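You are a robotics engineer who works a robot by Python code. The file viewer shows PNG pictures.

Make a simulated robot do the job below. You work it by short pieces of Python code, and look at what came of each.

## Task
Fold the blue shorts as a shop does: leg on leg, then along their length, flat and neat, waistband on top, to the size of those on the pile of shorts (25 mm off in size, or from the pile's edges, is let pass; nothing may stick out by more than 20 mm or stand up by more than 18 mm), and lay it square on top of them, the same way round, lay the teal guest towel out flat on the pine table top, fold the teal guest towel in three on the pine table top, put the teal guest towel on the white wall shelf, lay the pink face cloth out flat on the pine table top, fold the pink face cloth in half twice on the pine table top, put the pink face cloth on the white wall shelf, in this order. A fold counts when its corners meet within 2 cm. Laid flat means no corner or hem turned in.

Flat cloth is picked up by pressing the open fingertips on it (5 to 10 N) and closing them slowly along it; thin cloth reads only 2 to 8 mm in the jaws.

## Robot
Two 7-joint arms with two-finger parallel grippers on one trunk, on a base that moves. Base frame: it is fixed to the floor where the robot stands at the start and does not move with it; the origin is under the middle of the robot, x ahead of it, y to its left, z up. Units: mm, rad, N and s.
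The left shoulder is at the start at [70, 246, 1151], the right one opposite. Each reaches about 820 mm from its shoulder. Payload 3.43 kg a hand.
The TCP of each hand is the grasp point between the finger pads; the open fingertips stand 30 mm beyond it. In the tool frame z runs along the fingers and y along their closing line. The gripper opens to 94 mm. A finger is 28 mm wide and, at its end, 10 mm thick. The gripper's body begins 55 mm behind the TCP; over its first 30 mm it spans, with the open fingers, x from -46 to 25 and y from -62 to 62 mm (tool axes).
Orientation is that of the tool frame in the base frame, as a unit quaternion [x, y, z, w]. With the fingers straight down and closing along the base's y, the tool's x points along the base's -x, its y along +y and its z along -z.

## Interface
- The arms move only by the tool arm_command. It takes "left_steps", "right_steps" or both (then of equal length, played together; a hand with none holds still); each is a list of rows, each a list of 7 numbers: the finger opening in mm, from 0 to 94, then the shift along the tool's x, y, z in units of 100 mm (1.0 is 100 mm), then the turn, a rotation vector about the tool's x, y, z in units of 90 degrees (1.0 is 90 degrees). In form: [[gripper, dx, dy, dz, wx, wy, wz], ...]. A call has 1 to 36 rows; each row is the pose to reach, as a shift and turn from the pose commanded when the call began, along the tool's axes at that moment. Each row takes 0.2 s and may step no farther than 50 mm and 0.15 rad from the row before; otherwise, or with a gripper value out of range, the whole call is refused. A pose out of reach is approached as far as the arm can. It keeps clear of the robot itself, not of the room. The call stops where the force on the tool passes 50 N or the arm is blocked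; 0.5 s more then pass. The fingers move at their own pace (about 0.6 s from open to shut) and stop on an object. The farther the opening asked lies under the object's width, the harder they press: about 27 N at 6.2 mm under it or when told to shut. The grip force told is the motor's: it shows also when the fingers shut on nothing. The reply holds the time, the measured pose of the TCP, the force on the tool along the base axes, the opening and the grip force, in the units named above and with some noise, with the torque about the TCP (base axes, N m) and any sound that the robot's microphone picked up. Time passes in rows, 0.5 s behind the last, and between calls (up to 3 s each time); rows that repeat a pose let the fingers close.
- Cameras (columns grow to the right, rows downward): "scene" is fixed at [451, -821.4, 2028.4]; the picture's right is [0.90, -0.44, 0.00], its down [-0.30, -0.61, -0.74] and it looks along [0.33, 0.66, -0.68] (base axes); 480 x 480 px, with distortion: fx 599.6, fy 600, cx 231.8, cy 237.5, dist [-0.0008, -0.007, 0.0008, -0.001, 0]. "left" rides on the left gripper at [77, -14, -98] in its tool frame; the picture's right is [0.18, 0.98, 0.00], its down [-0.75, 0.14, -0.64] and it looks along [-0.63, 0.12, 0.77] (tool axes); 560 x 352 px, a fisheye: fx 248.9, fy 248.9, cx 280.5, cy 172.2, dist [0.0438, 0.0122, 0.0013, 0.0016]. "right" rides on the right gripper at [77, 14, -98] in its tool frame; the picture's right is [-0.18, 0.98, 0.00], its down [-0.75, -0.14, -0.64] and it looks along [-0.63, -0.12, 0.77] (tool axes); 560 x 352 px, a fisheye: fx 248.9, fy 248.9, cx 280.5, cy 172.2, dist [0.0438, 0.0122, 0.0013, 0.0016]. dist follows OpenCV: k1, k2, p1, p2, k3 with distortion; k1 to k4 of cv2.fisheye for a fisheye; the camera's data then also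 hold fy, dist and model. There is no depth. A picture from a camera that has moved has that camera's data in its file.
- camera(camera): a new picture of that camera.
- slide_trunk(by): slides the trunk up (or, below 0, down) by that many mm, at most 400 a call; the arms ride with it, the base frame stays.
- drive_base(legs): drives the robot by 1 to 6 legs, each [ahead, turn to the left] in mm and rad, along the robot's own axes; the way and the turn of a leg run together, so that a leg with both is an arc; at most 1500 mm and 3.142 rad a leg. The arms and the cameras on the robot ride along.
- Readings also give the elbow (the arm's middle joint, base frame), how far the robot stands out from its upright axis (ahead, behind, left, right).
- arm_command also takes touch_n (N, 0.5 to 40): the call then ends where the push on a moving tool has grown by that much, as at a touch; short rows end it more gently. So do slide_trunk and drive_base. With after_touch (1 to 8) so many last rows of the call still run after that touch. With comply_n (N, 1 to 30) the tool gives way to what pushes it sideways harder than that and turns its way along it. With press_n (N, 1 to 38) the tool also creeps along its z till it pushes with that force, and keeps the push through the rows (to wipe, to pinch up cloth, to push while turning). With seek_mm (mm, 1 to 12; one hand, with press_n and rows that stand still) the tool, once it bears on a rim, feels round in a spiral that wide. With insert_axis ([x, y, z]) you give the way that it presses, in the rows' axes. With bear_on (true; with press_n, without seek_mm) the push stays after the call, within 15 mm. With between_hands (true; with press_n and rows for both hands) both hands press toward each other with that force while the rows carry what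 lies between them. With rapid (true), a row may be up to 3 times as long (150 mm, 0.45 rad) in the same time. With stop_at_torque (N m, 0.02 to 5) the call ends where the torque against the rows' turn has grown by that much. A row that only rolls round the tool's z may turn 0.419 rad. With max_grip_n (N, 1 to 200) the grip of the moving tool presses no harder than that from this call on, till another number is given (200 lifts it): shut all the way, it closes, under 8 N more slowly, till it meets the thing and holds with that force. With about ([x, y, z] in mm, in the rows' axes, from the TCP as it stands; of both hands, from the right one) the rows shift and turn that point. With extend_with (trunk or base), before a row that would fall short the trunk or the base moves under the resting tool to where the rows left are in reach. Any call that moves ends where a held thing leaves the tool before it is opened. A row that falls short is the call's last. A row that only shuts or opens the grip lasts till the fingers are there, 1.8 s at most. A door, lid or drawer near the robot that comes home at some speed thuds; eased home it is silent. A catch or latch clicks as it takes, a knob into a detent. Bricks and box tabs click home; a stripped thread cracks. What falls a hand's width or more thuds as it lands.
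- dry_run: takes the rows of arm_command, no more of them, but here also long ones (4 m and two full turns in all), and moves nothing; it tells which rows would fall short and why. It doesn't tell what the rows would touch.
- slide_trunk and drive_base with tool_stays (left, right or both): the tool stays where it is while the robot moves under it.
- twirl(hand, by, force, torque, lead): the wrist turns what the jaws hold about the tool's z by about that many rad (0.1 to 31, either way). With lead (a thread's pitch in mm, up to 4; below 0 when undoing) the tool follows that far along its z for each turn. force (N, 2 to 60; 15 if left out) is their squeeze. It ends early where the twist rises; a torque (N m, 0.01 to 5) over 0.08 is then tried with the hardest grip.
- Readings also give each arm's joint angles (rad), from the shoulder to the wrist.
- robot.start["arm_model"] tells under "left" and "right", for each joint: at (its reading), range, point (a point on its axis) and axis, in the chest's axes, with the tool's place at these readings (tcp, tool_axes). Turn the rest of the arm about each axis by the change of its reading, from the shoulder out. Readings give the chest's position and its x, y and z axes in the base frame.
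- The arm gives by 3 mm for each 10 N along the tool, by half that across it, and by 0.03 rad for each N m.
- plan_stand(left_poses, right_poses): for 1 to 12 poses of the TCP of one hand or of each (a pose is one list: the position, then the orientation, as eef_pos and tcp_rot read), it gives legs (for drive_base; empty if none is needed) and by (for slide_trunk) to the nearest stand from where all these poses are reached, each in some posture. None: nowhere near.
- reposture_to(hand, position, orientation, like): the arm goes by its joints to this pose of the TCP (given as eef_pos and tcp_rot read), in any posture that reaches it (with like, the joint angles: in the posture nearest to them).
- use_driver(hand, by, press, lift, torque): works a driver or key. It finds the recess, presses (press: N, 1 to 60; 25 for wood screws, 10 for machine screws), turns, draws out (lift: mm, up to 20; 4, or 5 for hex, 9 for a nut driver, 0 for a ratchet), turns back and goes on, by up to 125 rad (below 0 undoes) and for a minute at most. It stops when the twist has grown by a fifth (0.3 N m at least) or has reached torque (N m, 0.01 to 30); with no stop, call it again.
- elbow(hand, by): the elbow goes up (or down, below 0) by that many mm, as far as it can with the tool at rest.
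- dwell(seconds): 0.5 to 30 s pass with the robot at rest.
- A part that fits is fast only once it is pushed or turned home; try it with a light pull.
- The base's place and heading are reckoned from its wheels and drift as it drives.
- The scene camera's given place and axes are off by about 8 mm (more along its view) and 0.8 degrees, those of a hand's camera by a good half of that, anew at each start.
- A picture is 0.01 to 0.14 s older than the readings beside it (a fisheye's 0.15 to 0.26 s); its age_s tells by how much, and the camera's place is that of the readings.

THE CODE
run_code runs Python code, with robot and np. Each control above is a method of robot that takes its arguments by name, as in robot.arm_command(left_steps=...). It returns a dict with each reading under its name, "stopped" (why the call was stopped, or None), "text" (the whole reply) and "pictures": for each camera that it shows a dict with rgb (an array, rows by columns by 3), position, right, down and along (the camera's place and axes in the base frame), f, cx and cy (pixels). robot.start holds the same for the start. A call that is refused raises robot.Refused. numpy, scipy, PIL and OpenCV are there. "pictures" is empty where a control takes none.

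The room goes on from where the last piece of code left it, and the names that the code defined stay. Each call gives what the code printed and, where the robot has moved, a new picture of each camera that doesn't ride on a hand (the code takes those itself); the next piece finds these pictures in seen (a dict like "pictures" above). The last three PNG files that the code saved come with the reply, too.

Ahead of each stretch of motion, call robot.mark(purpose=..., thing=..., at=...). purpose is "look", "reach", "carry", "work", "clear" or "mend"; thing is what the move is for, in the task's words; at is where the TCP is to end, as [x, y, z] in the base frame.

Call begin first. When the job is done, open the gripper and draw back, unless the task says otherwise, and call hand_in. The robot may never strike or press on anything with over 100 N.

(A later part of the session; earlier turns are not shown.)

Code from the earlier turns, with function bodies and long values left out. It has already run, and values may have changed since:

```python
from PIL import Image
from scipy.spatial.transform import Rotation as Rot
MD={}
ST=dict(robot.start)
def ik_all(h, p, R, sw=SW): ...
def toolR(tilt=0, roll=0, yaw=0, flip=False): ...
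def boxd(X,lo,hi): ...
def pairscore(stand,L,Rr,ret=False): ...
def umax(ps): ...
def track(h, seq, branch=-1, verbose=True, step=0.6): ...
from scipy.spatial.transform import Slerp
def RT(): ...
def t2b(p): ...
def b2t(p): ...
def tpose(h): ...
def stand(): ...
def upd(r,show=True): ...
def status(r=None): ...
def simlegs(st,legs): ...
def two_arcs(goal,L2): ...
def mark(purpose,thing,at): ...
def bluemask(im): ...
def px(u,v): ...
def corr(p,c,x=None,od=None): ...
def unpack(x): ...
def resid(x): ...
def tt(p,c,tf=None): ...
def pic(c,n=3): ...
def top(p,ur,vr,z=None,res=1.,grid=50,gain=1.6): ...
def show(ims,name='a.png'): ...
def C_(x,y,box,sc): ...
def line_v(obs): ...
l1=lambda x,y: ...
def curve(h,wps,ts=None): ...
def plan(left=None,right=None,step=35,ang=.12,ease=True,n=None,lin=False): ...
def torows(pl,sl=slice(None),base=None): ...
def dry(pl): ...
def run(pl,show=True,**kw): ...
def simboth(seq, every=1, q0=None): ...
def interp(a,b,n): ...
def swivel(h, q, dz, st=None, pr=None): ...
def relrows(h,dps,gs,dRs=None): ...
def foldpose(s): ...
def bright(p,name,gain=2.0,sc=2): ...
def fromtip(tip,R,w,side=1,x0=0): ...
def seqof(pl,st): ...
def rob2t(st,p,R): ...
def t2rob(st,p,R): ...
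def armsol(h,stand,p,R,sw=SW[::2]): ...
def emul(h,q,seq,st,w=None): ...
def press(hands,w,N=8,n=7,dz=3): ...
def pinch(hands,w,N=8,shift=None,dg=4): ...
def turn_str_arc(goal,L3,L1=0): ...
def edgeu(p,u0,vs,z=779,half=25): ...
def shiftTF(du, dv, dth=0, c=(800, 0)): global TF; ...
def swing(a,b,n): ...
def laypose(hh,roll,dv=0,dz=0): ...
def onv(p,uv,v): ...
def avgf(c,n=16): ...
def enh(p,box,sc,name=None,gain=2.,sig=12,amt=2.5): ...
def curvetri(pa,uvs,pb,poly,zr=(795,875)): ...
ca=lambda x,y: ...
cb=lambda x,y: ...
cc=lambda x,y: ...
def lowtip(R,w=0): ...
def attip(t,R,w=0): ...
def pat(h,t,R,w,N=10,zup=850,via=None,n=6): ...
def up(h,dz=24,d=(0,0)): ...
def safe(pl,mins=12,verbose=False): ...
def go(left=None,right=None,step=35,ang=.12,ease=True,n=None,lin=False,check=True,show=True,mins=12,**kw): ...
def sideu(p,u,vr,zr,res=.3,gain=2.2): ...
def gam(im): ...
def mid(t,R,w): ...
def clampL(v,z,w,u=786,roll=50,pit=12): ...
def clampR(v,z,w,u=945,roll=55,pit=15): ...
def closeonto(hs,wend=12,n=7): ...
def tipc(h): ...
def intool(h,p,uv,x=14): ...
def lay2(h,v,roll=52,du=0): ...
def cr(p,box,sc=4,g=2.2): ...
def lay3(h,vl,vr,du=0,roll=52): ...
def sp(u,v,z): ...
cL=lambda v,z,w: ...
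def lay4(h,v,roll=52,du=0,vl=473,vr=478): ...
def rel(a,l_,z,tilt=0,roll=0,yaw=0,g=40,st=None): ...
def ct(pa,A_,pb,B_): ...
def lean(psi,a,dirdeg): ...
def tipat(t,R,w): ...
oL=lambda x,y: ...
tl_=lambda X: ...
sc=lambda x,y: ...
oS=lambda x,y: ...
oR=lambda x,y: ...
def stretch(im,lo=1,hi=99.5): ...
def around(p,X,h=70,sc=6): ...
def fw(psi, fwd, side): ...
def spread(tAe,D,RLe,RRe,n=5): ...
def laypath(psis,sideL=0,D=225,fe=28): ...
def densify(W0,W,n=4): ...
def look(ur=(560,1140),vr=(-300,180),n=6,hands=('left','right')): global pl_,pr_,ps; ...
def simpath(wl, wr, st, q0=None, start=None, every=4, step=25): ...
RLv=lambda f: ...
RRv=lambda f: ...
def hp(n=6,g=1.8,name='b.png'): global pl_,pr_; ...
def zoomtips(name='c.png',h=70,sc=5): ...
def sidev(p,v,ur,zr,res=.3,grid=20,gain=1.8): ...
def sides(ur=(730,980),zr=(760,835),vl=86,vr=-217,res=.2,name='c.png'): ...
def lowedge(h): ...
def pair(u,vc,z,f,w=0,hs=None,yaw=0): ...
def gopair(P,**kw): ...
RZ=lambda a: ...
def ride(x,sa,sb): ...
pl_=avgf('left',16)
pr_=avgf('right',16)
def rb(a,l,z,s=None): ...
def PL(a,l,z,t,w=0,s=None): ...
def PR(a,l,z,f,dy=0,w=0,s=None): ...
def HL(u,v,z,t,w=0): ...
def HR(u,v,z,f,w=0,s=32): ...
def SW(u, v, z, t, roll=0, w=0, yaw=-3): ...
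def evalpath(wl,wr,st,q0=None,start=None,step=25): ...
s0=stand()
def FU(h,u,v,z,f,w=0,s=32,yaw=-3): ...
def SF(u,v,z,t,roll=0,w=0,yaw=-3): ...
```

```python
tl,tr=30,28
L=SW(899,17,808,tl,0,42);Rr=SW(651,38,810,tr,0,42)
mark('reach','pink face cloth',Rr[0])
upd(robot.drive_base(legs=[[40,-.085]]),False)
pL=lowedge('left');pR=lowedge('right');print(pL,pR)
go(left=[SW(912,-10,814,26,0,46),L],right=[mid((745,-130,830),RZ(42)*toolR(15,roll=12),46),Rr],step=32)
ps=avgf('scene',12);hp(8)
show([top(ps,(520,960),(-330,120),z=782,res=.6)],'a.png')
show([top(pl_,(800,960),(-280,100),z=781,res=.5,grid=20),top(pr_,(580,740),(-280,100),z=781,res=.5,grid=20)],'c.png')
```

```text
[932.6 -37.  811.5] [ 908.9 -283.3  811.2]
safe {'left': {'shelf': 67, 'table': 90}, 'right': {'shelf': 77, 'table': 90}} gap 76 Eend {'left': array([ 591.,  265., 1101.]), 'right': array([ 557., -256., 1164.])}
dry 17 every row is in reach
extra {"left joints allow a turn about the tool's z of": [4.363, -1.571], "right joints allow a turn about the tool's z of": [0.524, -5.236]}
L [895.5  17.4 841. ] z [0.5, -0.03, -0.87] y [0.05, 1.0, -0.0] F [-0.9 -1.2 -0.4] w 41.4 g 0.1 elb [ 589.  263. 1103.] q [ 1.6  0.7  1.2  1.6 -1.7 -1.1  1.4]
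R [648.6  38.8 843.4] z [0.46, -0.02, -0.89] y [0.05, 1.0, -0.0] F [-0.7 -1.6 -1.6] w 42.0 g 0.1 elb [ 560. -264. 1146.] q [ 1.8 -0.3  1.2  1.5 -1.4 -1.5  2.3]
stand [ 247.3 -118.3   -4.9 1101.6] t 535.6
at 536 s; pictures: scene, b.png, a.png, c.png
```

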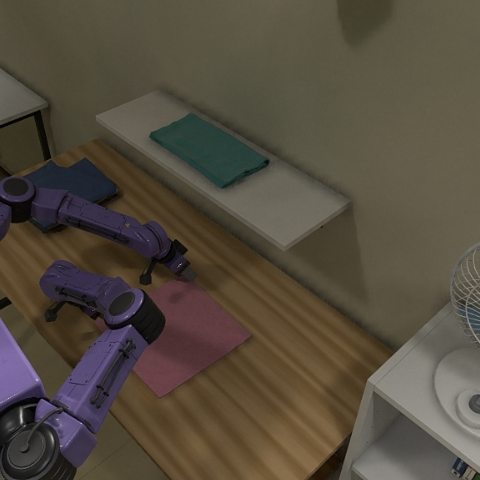

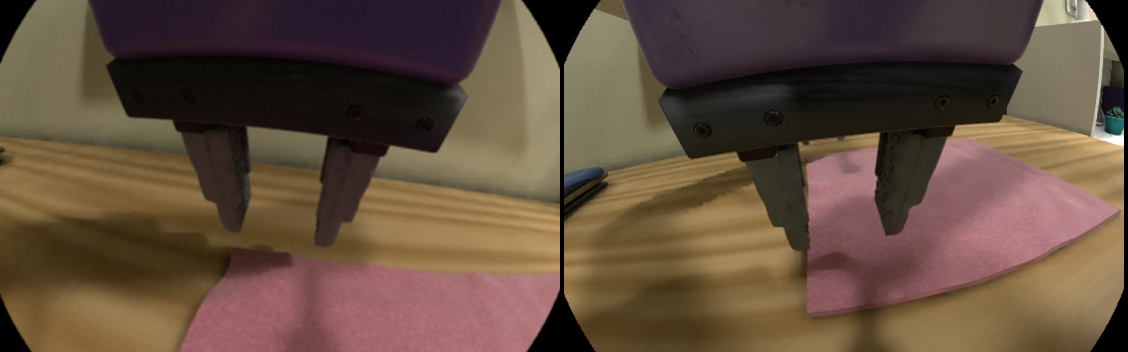

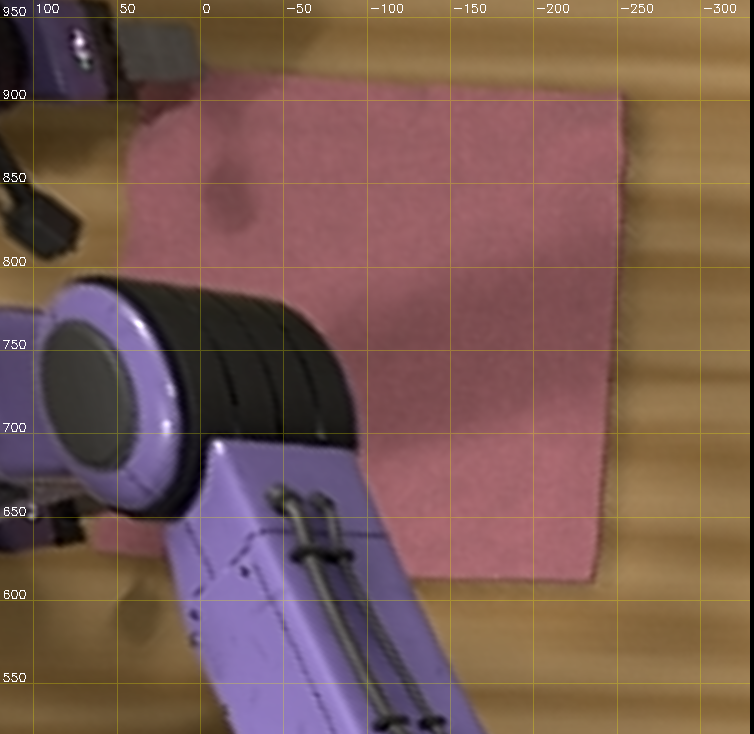

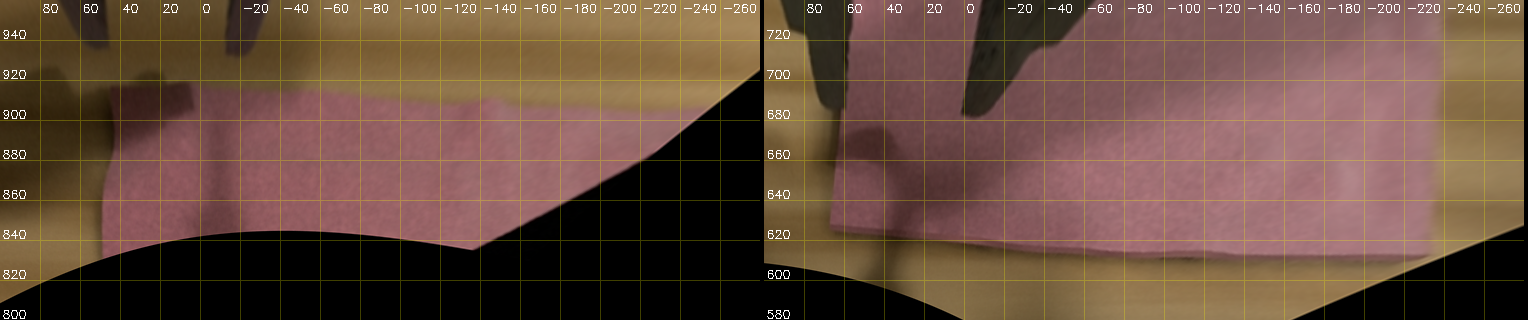

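```python
go(left=[SW(897,19,789,tl,0,40)],right=[SW(646,39,789,tr,0,40)],step=12,check=False,show=False)
press(['left','right'],40,8,n=6)
mark('work','pink face cloth',SW(897,3,783,tl)[0])
pinch(['left','right'],40,8,shift={'left':(-1,-16,0),'right':(-1,-16,0)},dg=6)
hp();zoomtips(h=70,sc=5);print(lowedge('left'),lowedge('right'))
```

```text
extra {'left_mean force': [-2.08, -1.31, 3.73], 'right_mean force': [-1.01, -2.49, 6.42], "left joints allow a turn about the tool's z of": [4.363, -1.571], "right joints allow a turn about the tool's z of": [0.524, -5.236]}
L [897.9  18.3 814.7] z [0.5, -0.03, -0.86] y [0.05, 1.0, -0.0] F [-3.  -0.3  5.5] w 38.4 g 0.0 elb [ 591.  258. 1091.] q [ 1.6  0.7  1.2  1.5 -1.8 -1.1  1.4]
R [646.4  38.8 815.7] z [0.48, -0.02, -0.88] y [0.05, 1.0, 0.0] F [-2.3 -1.8  8.7] w 38.9 g 0.0 elb [ 563. -263. 1119.] q [ 1.7 -0.4  1.2  1.5 -1.5 -1.5  2.4]
stand [ 247.3 -118.3   -4.9 1101.1] t 538.4
extra {'left_mean force': [-1.8, 0.45, 8.07], 'right_mean force': [-1.11, 0.82, 8.83], "left joints allow a turn about the tool's z of": [4.363, -1.571], "right joints allow a turn about the tool's z of": [0.524, -5.236]}
L [898.2   3.6 814.7] z [0.51, -0.02, -0.86] y [0.06, 1.0, 0.01] F [-2.1  1.   8.5] w 8.8 g 22.0 elb [ 597.  246. 1093.] q [ 1.6  0.6  1.2  1.5 -1.8 -1.1  1.4]
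R [645.9  24.  815.7] z [0.48, -0.02, -0.88] y [0.05, 1.0, 0.0] F [-0.9  1.2  7.9] w 6.4 g 11.8 elb [ 567. -275. 1128.] q [ 1.7 -0.3  1.1  1.5 -1.5 -1.5  2.4]
stand [ 247.3 -118.3   -4.9 1101. ] t 545.2
[901.4   3.6 781.8] [648.2  24.  782.7]
at 545 s; pictures: scene, b.png, c.png
```

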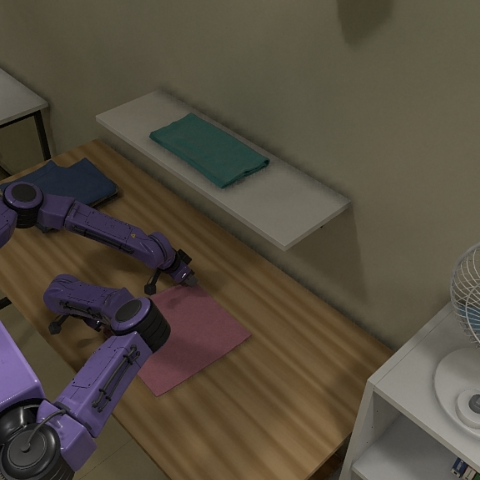

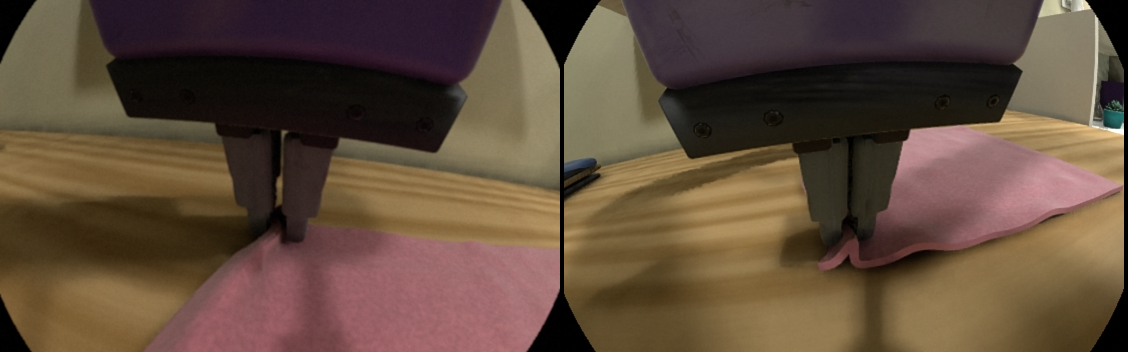

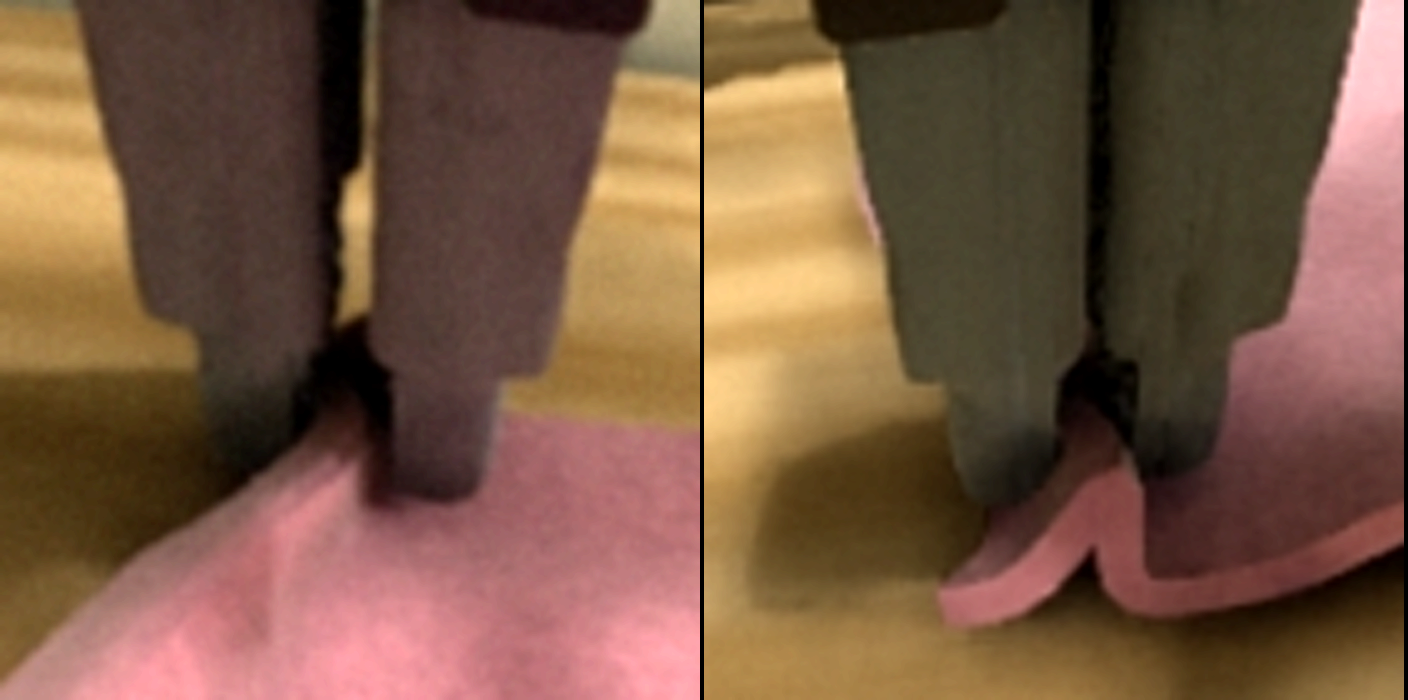

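```python
P=[(.035,800,0),(.14,829,0),(.33,853,3),(.55,860,7),(.79,843,12),(.975,804,14)]
WL=[SW(900-9*x+1,3.6-208.6*x,z,tl,r) for x,z,r in P];WR=[SW(648-15*x-1,24-211*x,z,tr,r) for x,z,r in P]
mark('work','pink face cloth',WR[-1][0])
go(left=WL,right=WR,step=20)
ps=avgf('scene',12);hp(8)
show([top(ps,(560,960),(-330,60),z=784,res=.5)],'a.png')
Image.fromarray(sideu(pr_,614,(-270,-50),(765,830),res=.2,gain=1.8)).save('c.png')
```

```text
safe {'left': {'shelf': 93, 'table': 66}, 'right': {'table': 70}} gap 88 Eend {'left': array([ 613.,   27., 1085.]), 'right': array([ 535., -531., 1138.])}
dry 16 every row is in reach
extra {"left joints allow a turn about the tool's z of": [4.363, -1.396], "right joints allow a turn about the tool's z of": [0.698, -4.712]}
L [ 890.6 -208.   831.4] z [0.5, 0.18, -0.85] y [0.05, 0.97, 0.24] F [-1.8 -1.4 -1.1] w 8.1 g 20.2 elb [ 603.   18. 1082.] q [ 1.5 -0.2  1.2  0.8 -1.5 -1.4  1.5]
R [ 631.8 -191.2  832.6] z [0.47, 0.18, -0.86] y [0.06, 0.97, 0.23] F [ 0.5 -0.5 -0.8] w 3.5 g 27.3 elb [ 530. -530. 1138.] q [ 1.8  0.6  1.   2.3 -2.  -1.2  2.4]
stand [ 247.3 -118.3   -4.9 1102.2] t 549.0
at 549 s; pictures: scene, b.png, a.png, c.png
```

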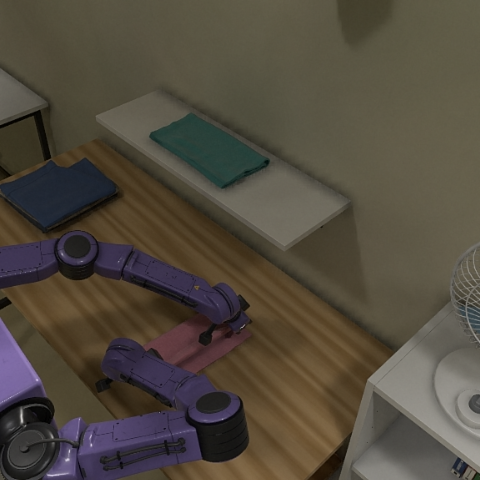

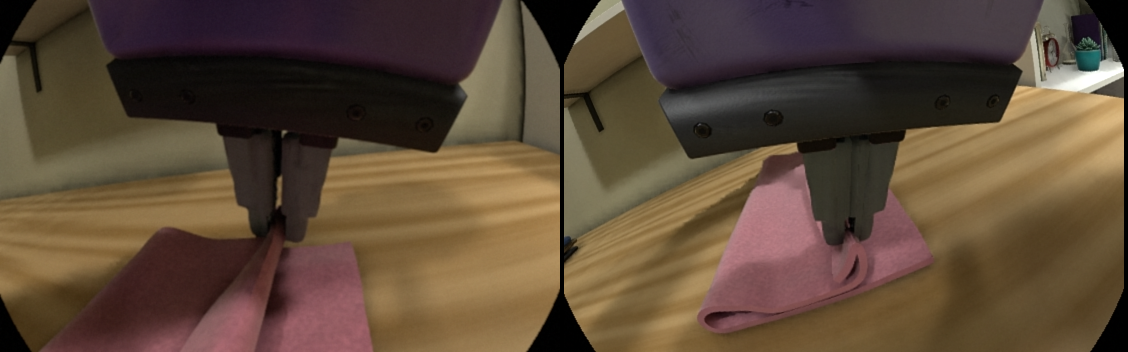

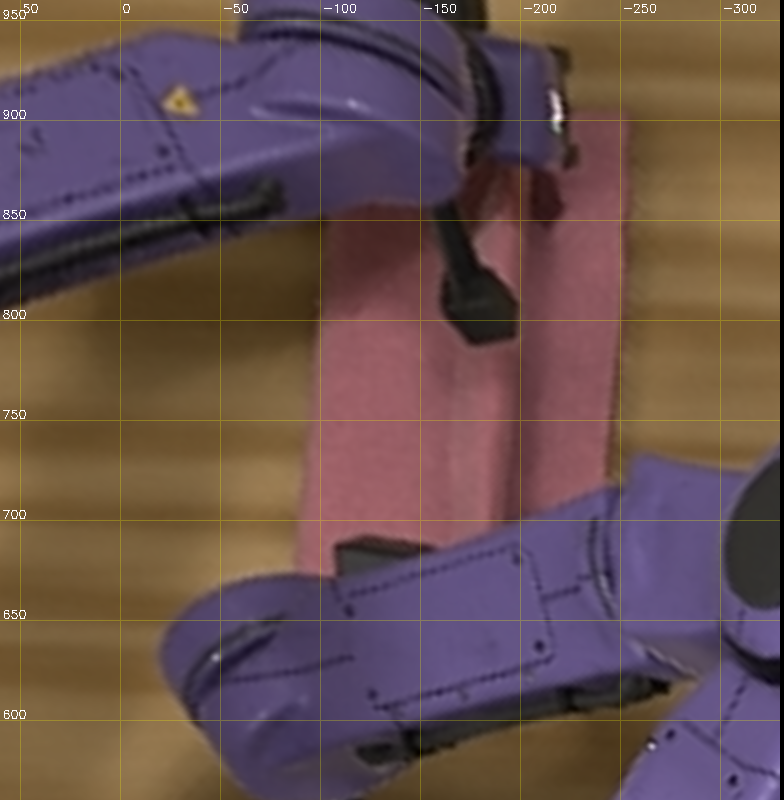

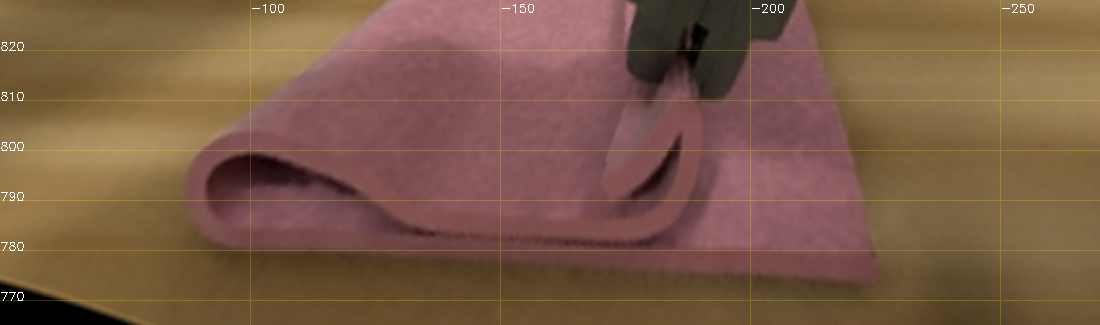

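```python
show([top(pl_,(820,940),(-280,-80),z=781.5,res=.3,grid=20),top(pr_,(590,710),(-260,-60),z=781.5,res=.3,grid=20)],'c.png')
zoomtips('b.png',h=110,sc=3);print(lowedge('left'),lowedge('right'))
```

```text
[ 893.6 -200.4  799.3] [ 633.7 -183.5  800.4]
at 549 s; pictures: c.png, b.png
```

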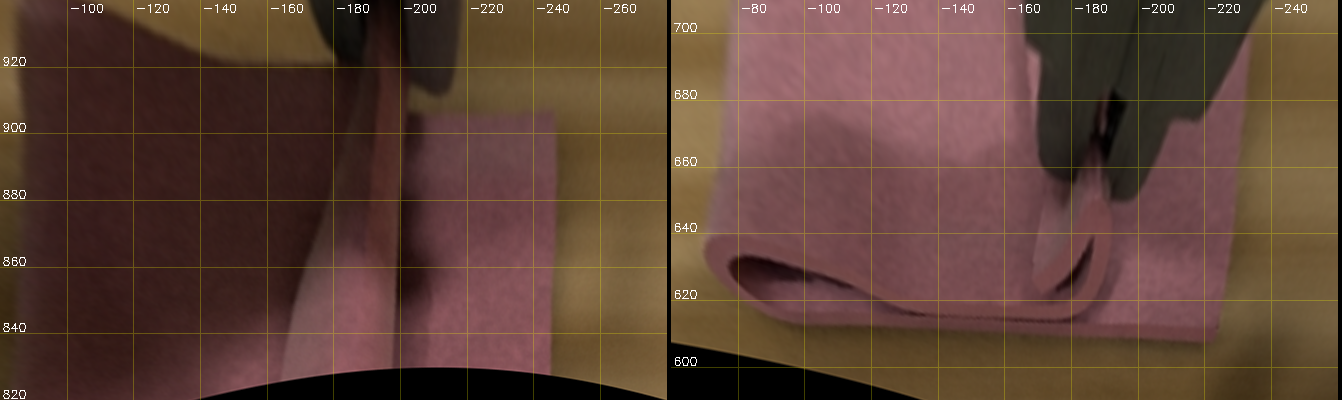

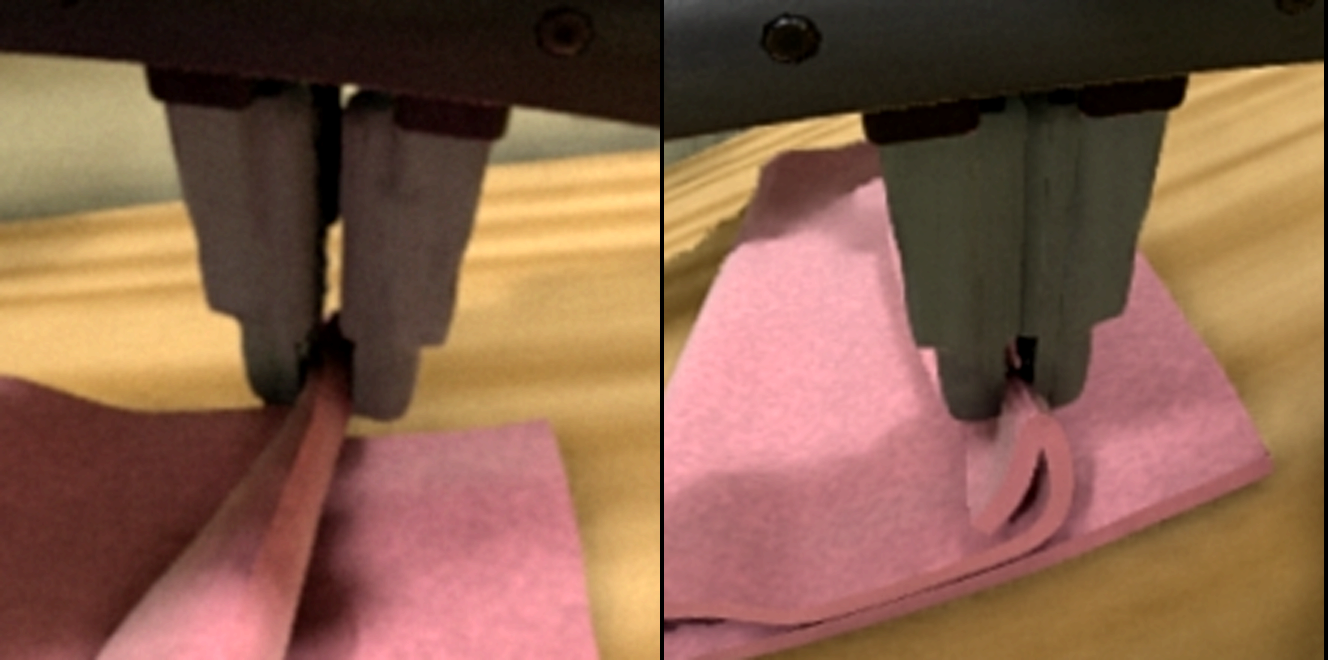

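```python
mark('clear','pink face cloth',SW(630,-192,812,tr,3)[0])
go(left=[SW(887,-200,803,tl,14),SW(886,-203,808,tl,10,45),SW(886,-210,812,tl,2,80)],right=[SW(632,-181,803,tr,14),SW(632,-184,808,tr,10,45),SW(632,-191,812,tr,2,80)],step=20,ease=False)
ps=avgf('scene',12);hp(8)
show([top(ps,(560,960),(-330,60),z=784,res=.5)],'a.png')
show([top(pl_,(820,940),(-280,-80),z=783,res=.3,grid=20),top(pr_,(590,710),(-260,-60),z=783,res=.3,grid=20)],'c.png')
```

```text
safe {'left': {'table': 83}, 'right': {'table': 86}} gap 94 Eend {'left': array([ 624.,   66., 1101.]), 'right': array([ 552., -492., 1166.])}
dry 3 every row is in reach
extra {"left joints allow a turn about the tool's z of": [4.538, -1.396], "right joints allow a turn about the tool's z of": [0.698, -5.411]}
L [ 883.2 -211.8  845.1] z [0.5, 0.0, -0.87] y [0.05, 1.0, 0.03] F [-0.7 -0.7 -0.9] w 79.7 g 0.0 elb [ 617.   64. 1095.] q [ 1.6 -0.   1.2  1.  -1.6 -1.3  1.6]
R [ 629.7 -192.4  844.9] z [0.47, 0.01, -0.88] y [0.05, 1.0, 0.04] F [-0.3 -1.2 -1.6] w 79.5 g 0.0 elb [ 547. -492. 1167.] q [ 1.9  0.5  1.   2.3 -1.8 -1.4  2.4]
stand [ 247.3 -118.3   -4.9 1102.2] t 550.4
at 550 s; pictures: scene, b.png, a.png, c.png
```

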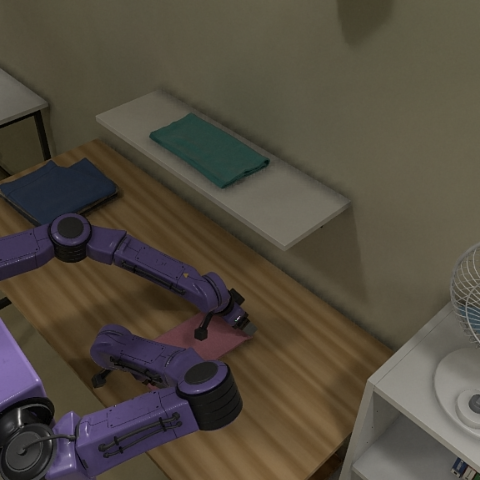

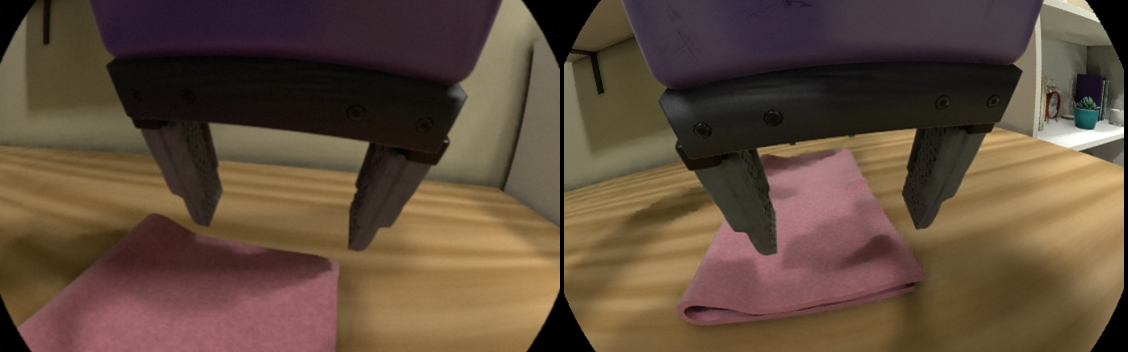

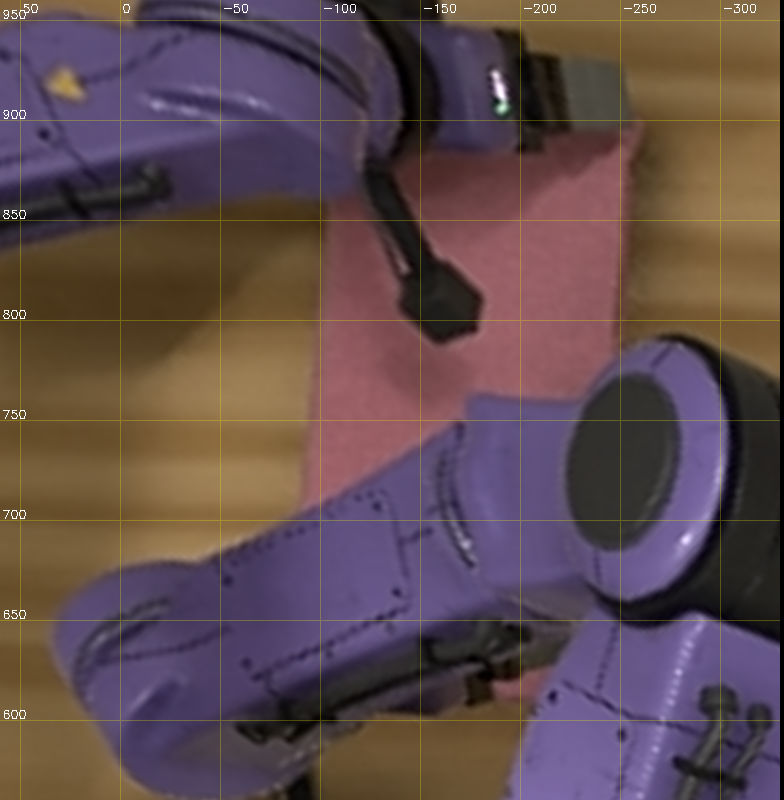

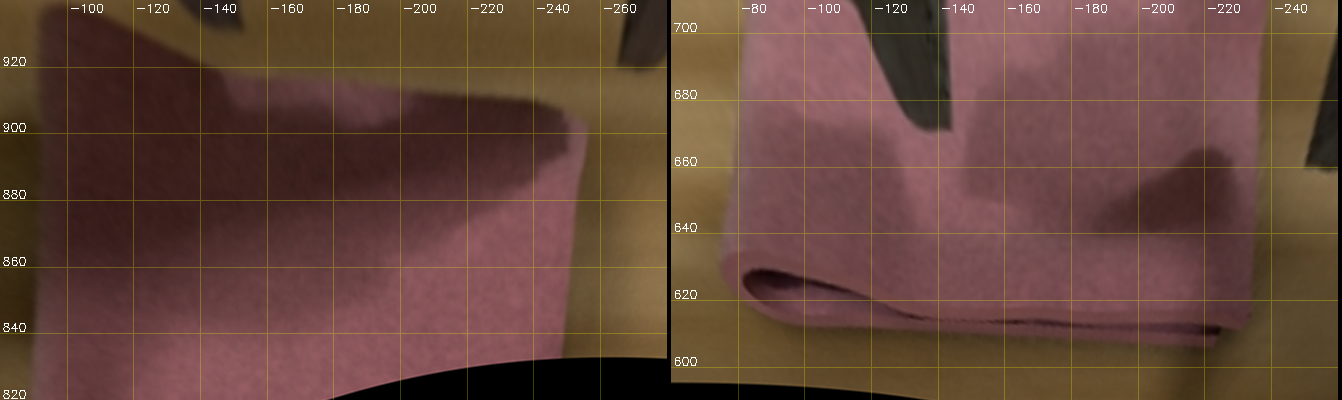

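```python
def half_(h,R,x): return Slerp([0,1],Rot.concatenate([tpose(h)[1],R]))(x)
L=FU('left',880,-117,815,0,48,yaw=-4);Rr=FU('right',875,-226,815,0,48,yaw=-4)
WL=[mid((884,-150,824),half_('left',L[1],.55),60),L];WR=[mid((745,-222,826),half_('right',Rr[1],.55),60),Rr]
print(evalpath(WL,WR,stand())[0])
mark('reach','pink face cloth',Rr[0]-[0,0,30])
go(left=WL,right=WR,step=30)
ps=avgf('scene',12);hp(10)
show([top(pl_,(760,940),(-200,-60),z=783,res=.3,grid=20),top(pr_,(760,940),(-290,-150),z=783,res=.3,grid=20)],'c.png')
Image.fromarray(np.vstack([sidev(pl_,-97,(760,950),(765,820),res=.2),sidev(pr_,-248,(760,950),(765,820),res=.2)])).save('a.png')
```

```text
{'gap': 86, 'mgL': np.float64(0.47), 'mgR': np.float64(0.23), 'err': 0, 'shelf': 65}
safe {'left': {'shelf': 65, 'table': 93}, 'right': {'shelf': 74, 'table': 93}} gap 90 Eend {'left': array([ 616.,  183., 1045.]), 'right': array([ 568., -468., 1071.])}
dry 16 every row is in reach
extra {"left joints allow a turn about the tool's z of": [2.443, -4.189], "right joints allow a turn about the tool's z of": [4.189, -2.269]}
L [ 880.6 -112.6  847.9] z [-0.04, -0.52, -0.85] y [1.0, -0.07, 0.0] F [-0.2  0.1 -1. ] w 49.7 g 0.1 elb [ 614.  179. 1044.] q [ 1.4  0.4  1.7  1.  -0.9 -1.4 -0.7]
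R [ 874.3 -229.6  847.2] z [0.03, 0.53, -0.85] y [-1.0, 0.07, 0.01] F [-0.3  0.3 -0.4] w 49.6 g 0.2 elb [ 566. -461. 1070.] q [ 1.5  0.3  1.4  0.9 -0.6 -1.3 -0.8]
stand [ 247.3 -118.3   -4.9 1099.1] t 554.1
at 554 s; pictures: scene, b.png, c.png, a.png
```

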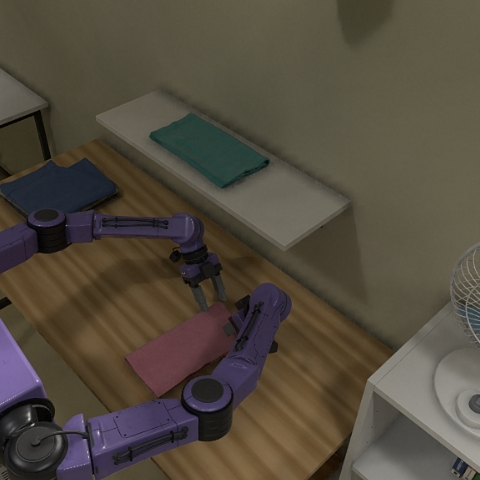

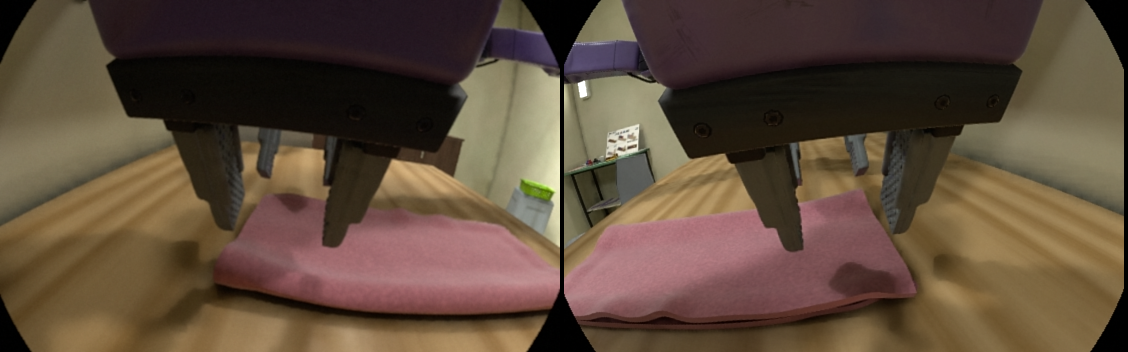

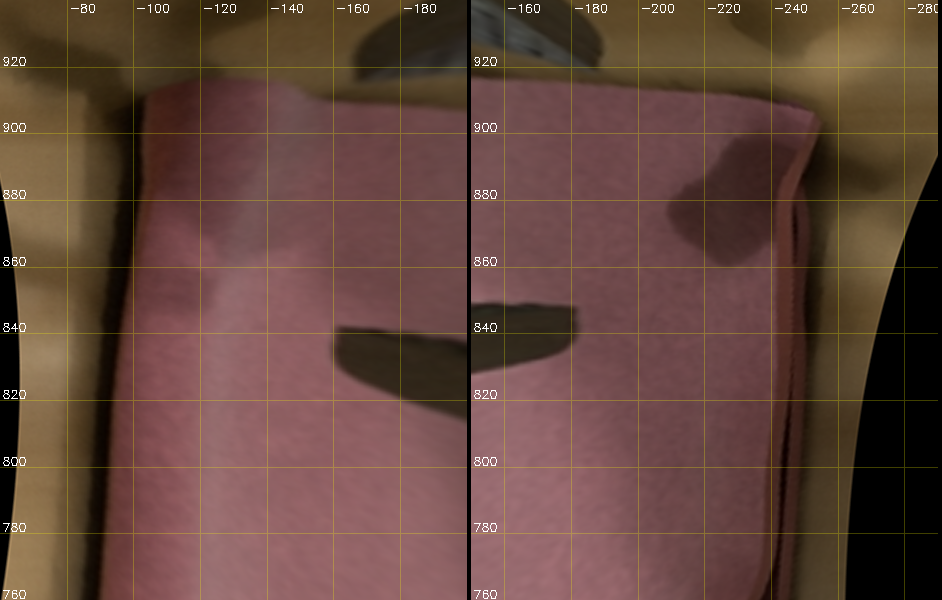

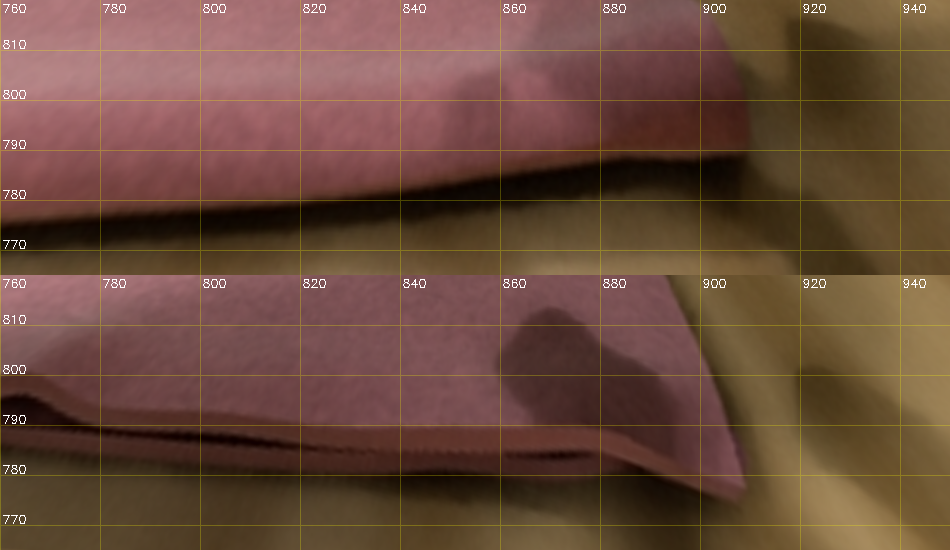

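```python
go(left=[FU('left',878,-123,792,0,48,yaw=-4)],right=[FU('right',875,-226,792,0,48,yaw=-4)],step=12,check=False,show=False)
press(['left','right'],48,8,n=6)
mark('work','pink face cloth',FU('right',857,-225,786,0)[0])
pinch(['left','right'],48,8,shift={'left':(-18,1.2,0),'right':(-18,1.2,0)},dg=6)
hp();zoomtips(h=70,sc=5);print(lowedge('left'),lowedge('right'))
```

```text
extra {'left_mean force': [-0.58, 1.74, 4.34], 'right_mean force': [1.18, -1.84, 6.04], "left joints allow a turn about the tool's z of": [2.269, -4.189], "right joints allow a turn about the tool's z of": [4.363, -2.269]}
L [ 878.1 -123.7  817.1] z [-0.04, -0.53, -0.85] y [1.0, -0.07, -0.0] F [-0.5  2.3  5.9] w 48.7 g 0.1 elb [ 613.  164. 1031.] q [ 1.3  0.3  1.7  0.9 -0.9 -1.3 -0.7]
R [ 874.8 -226.7  818.1] z [0.05, 0.52, -0.85] y [-1.0, 0.07, -0.01] F [ 0.6 -2.2  7.4] w 48.3 g 0.0 elb [ 566. -453. 1056.] q [ 1.4  0.3  1.4  0.9 -0.7 -1.3 -0.9]
stand [ 247.3 -118.3   -4.9 1099.2] t 557.2
extra {'left_mean force': [1.89, 0.45, 9.03], 'right_mean force': [2.46, 0.44, 8.27], "left joints allow a turn about the tool's z of": [2.443, -4.363], "right joints allow a turn about the tool's z of": [4.363, -2.269]}
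L [ 860.4 -124.8  816.7] z [-0.04, -0.53, -0.85] y [1.0, -0.07, -0.0] F [ 1.5 -0.4  9.6] w 9.1 g 26.3 elb [ 610.  183. 1032.] q [ 1.3  0.4  1.6  1.1 -0.9 -1.3 -0.7]
R [ 857.7 -223.9  818. ] z [0.05, 0.53, -0.85] y [-1.0, 0.07, -0.01] F [ 2.4 -0.4  7.7] w 10.4 g 26.0 elb [ 561. -472. 1062.] q [ 1.5  0.4  1.4  1.  -0.7 -1.2 -0.8]
stand [ 247.3 -118.3   -4.9 1099.2] t 559.6
[ 860.1 -129.   783.9] [ 858.3 -219.9  785.1]
at 560 s; pictures: scene, b.png, c.png
```

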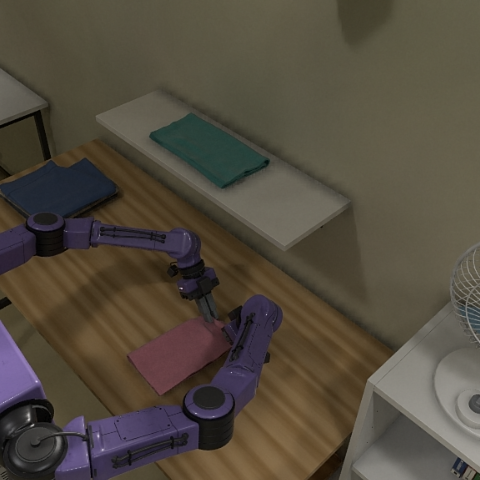

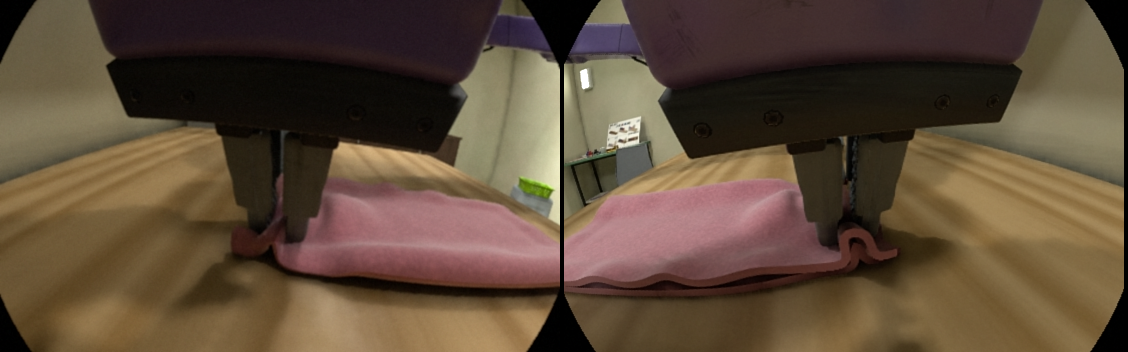

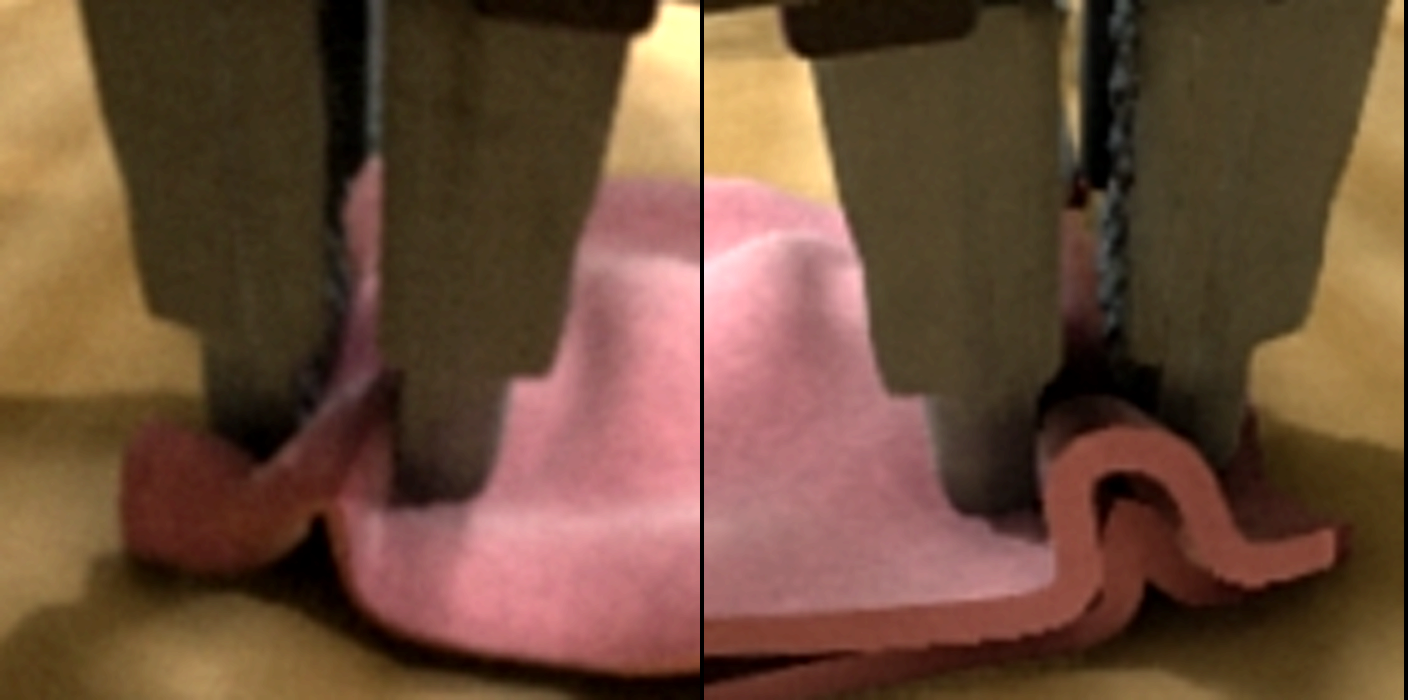

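```python
P=[(.035,802,0,-3),(.14,829,0,0),(.33,851,5,1),(.55,858,12,1),(.79,842,20,1),(.96,808,22,1)]
WL=[FU('left',860-192*x,-123+14*x+s,z,f,yaw=-4) for x,z,f,s in P];WR=[FU('right',858-196*x,-226+15*x-s,z,f,yaw=-4) for x,z,f,s in P]
mark('work','pink face cloth',WR[-1][0])
go(left=WL,right=WR,step=20)
ps=avgf('scene',12);hp(10)
show([top(pl_,(590,790),(-190,-50),z=783,res=.3,grid=20),top(pr_,(590,790),(-280,-140),z=783,res=.3,grid=20)],'c.png')
Image.fromarray(np.vstack([sidev(pl_,-86,(590,800),(765,835),res=.2),sidev(pr_,-232,(590,800),(765,835),res=.2)])).save('a.png');print(lowedge('left'),lowedge('right'))
```

```text
safe {'left': {'shelf': 78, 'table': 64}, 'right': {'shelf': 90, 'table': 66}} gap 78 Eend {'left': array([ 540.,  324., 1047.]), 'right': array([ 468., -604., 1100.])}
dry 16 every row is in reach
extra {"left joints allow a turn about the tool's z of": [4.189, -2.967], "right joints allow a turn about the tool's z of": [3.142, -4.014]}
L [ 662.6 -106.2  834.1] z [0.27, -0.56, -0.78] y [0.93, -0.07, 0.37] F [-0.4 -9.   0.2] w 7.6 g 23.1 elb [ 540.  322. 1049.] q [ 1.3  0.9  1.4  2.2 -2.  -0.9  0.1]
R [ 657.4 -213.7  834.3] z [0.34, 0.51, -0.79] y [-0.93, 0.06, -0.37] F [-0.7  7.5  0.1] w 10.4 g 26.4 elb [ 467. -600. 1102.] q [ 1.6  0.9  1.1  2.2 -1.9 -0.7  0. ]
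stand [ 247.3 -118.3   -4.9 1101.7] t 563.2
[ 674.5 -111.4  803.6] [ 669.7 -210.3  803.8]
at 563 s; pictures: scene, b.png, c.png, a.png
```

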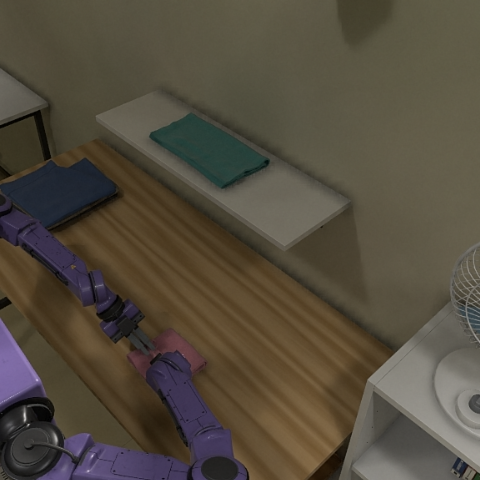

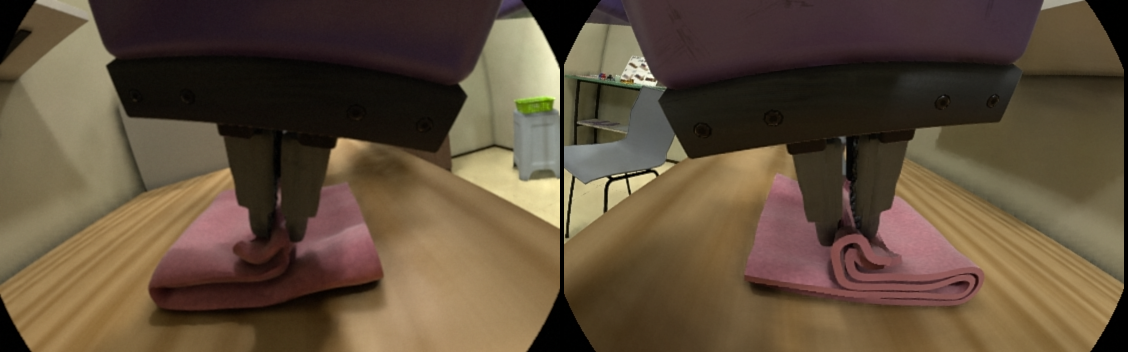

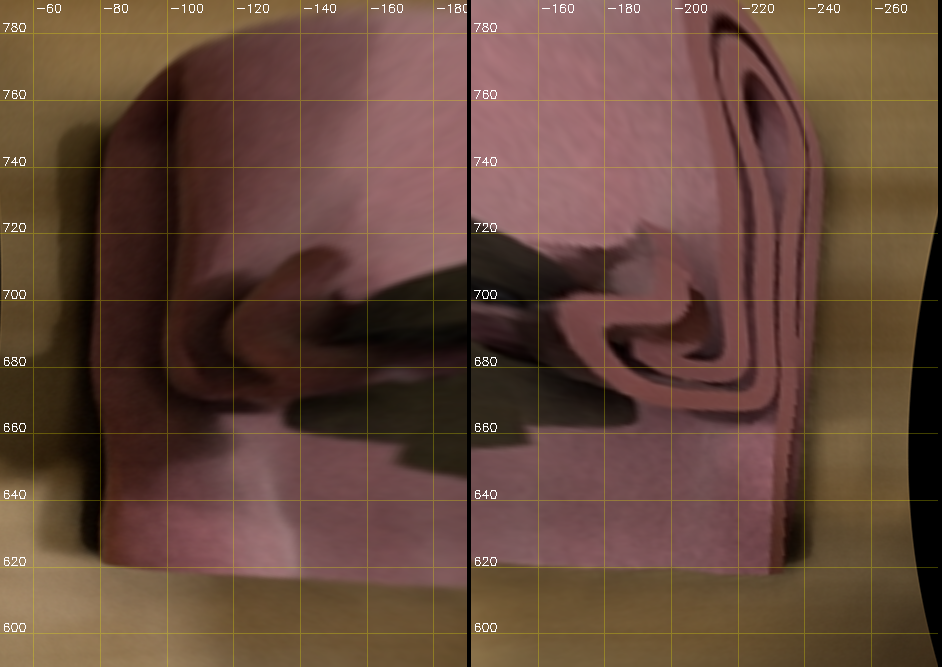

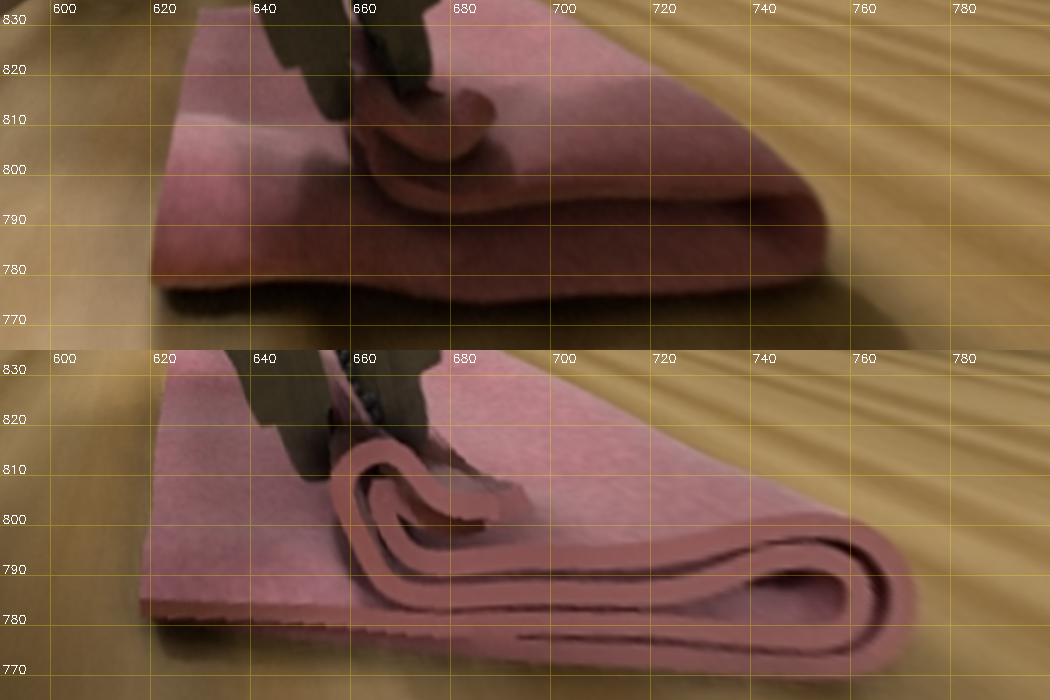

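```python
mark('clear','pink face cloth',FU('right',658,-207,820,4)[0])
Q=[(0,804,22,0),(-4,812,16,45),(-14,818,4,80)]
go(left=[FU('left',674+d,-113,z,f,w,yaw=-4) for d,z,f,w in Q],right=[FU('right',669+d,-207,z,f,w,yaw=-4) for d,z,f,w in Q],step=20,ease=False)
ps=avgf('scene',12);hp(10)
def pk(vl=-84,vr=-235,ur=(590,800),zr=(765,835),name='a.png'): Image.fromarray(np.vstack([sidev(pl_,vl,ur,zr,res=.17,gain=2.4),sidev(pr_,vr,ur,zr,res=.17)])).save(name)
pk();print(lowedge('left'),lowedge('right'))
```

```text
safe {'left': {'table': 81}, 'right': {'table': 81}} gap 80 Eend {'left': array([ 557.,  309., 1068.]), 'right': array([ 484., -590., 1121.])}
dry 3 every row is in reach
extra {"left joints allow a turn about the tool's z of": [2.967, -3.142], "right joints allow a turn about the tool's z of": [5.411, -2.793]}
L [ 658.5 -106.5  849.8] z [0.03, -0.53, -0.85] y [1.0, -0.06, 0.07] F [-0.2  0.5 -0.7] w 79.7 g 0.0 elb [ 554.  310. 1065.] q [ 1.4  0.9  1.5  2.1 -1.4 -1.  -0.1]
R [ 652.5 -213.4  850. ] z [0.1, 0.52, -0.85] y [-0.99, 0.08, -0.07] F [-0.  -0.5 -0.7] w 80.4 g 0.0 elb [ 478. -590. 1119.] q [ 1.7  0.9  1.1  2.1 -1.3 -0.8 -0.2]
stand [ 247.3 -118.3   -4.9 1102.9] t 564.4
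[ 660.5 -110.4  817. ] [ 655.3 -209.6  817.2]
at 564 s; pictures: scene, b.png, a.png
```

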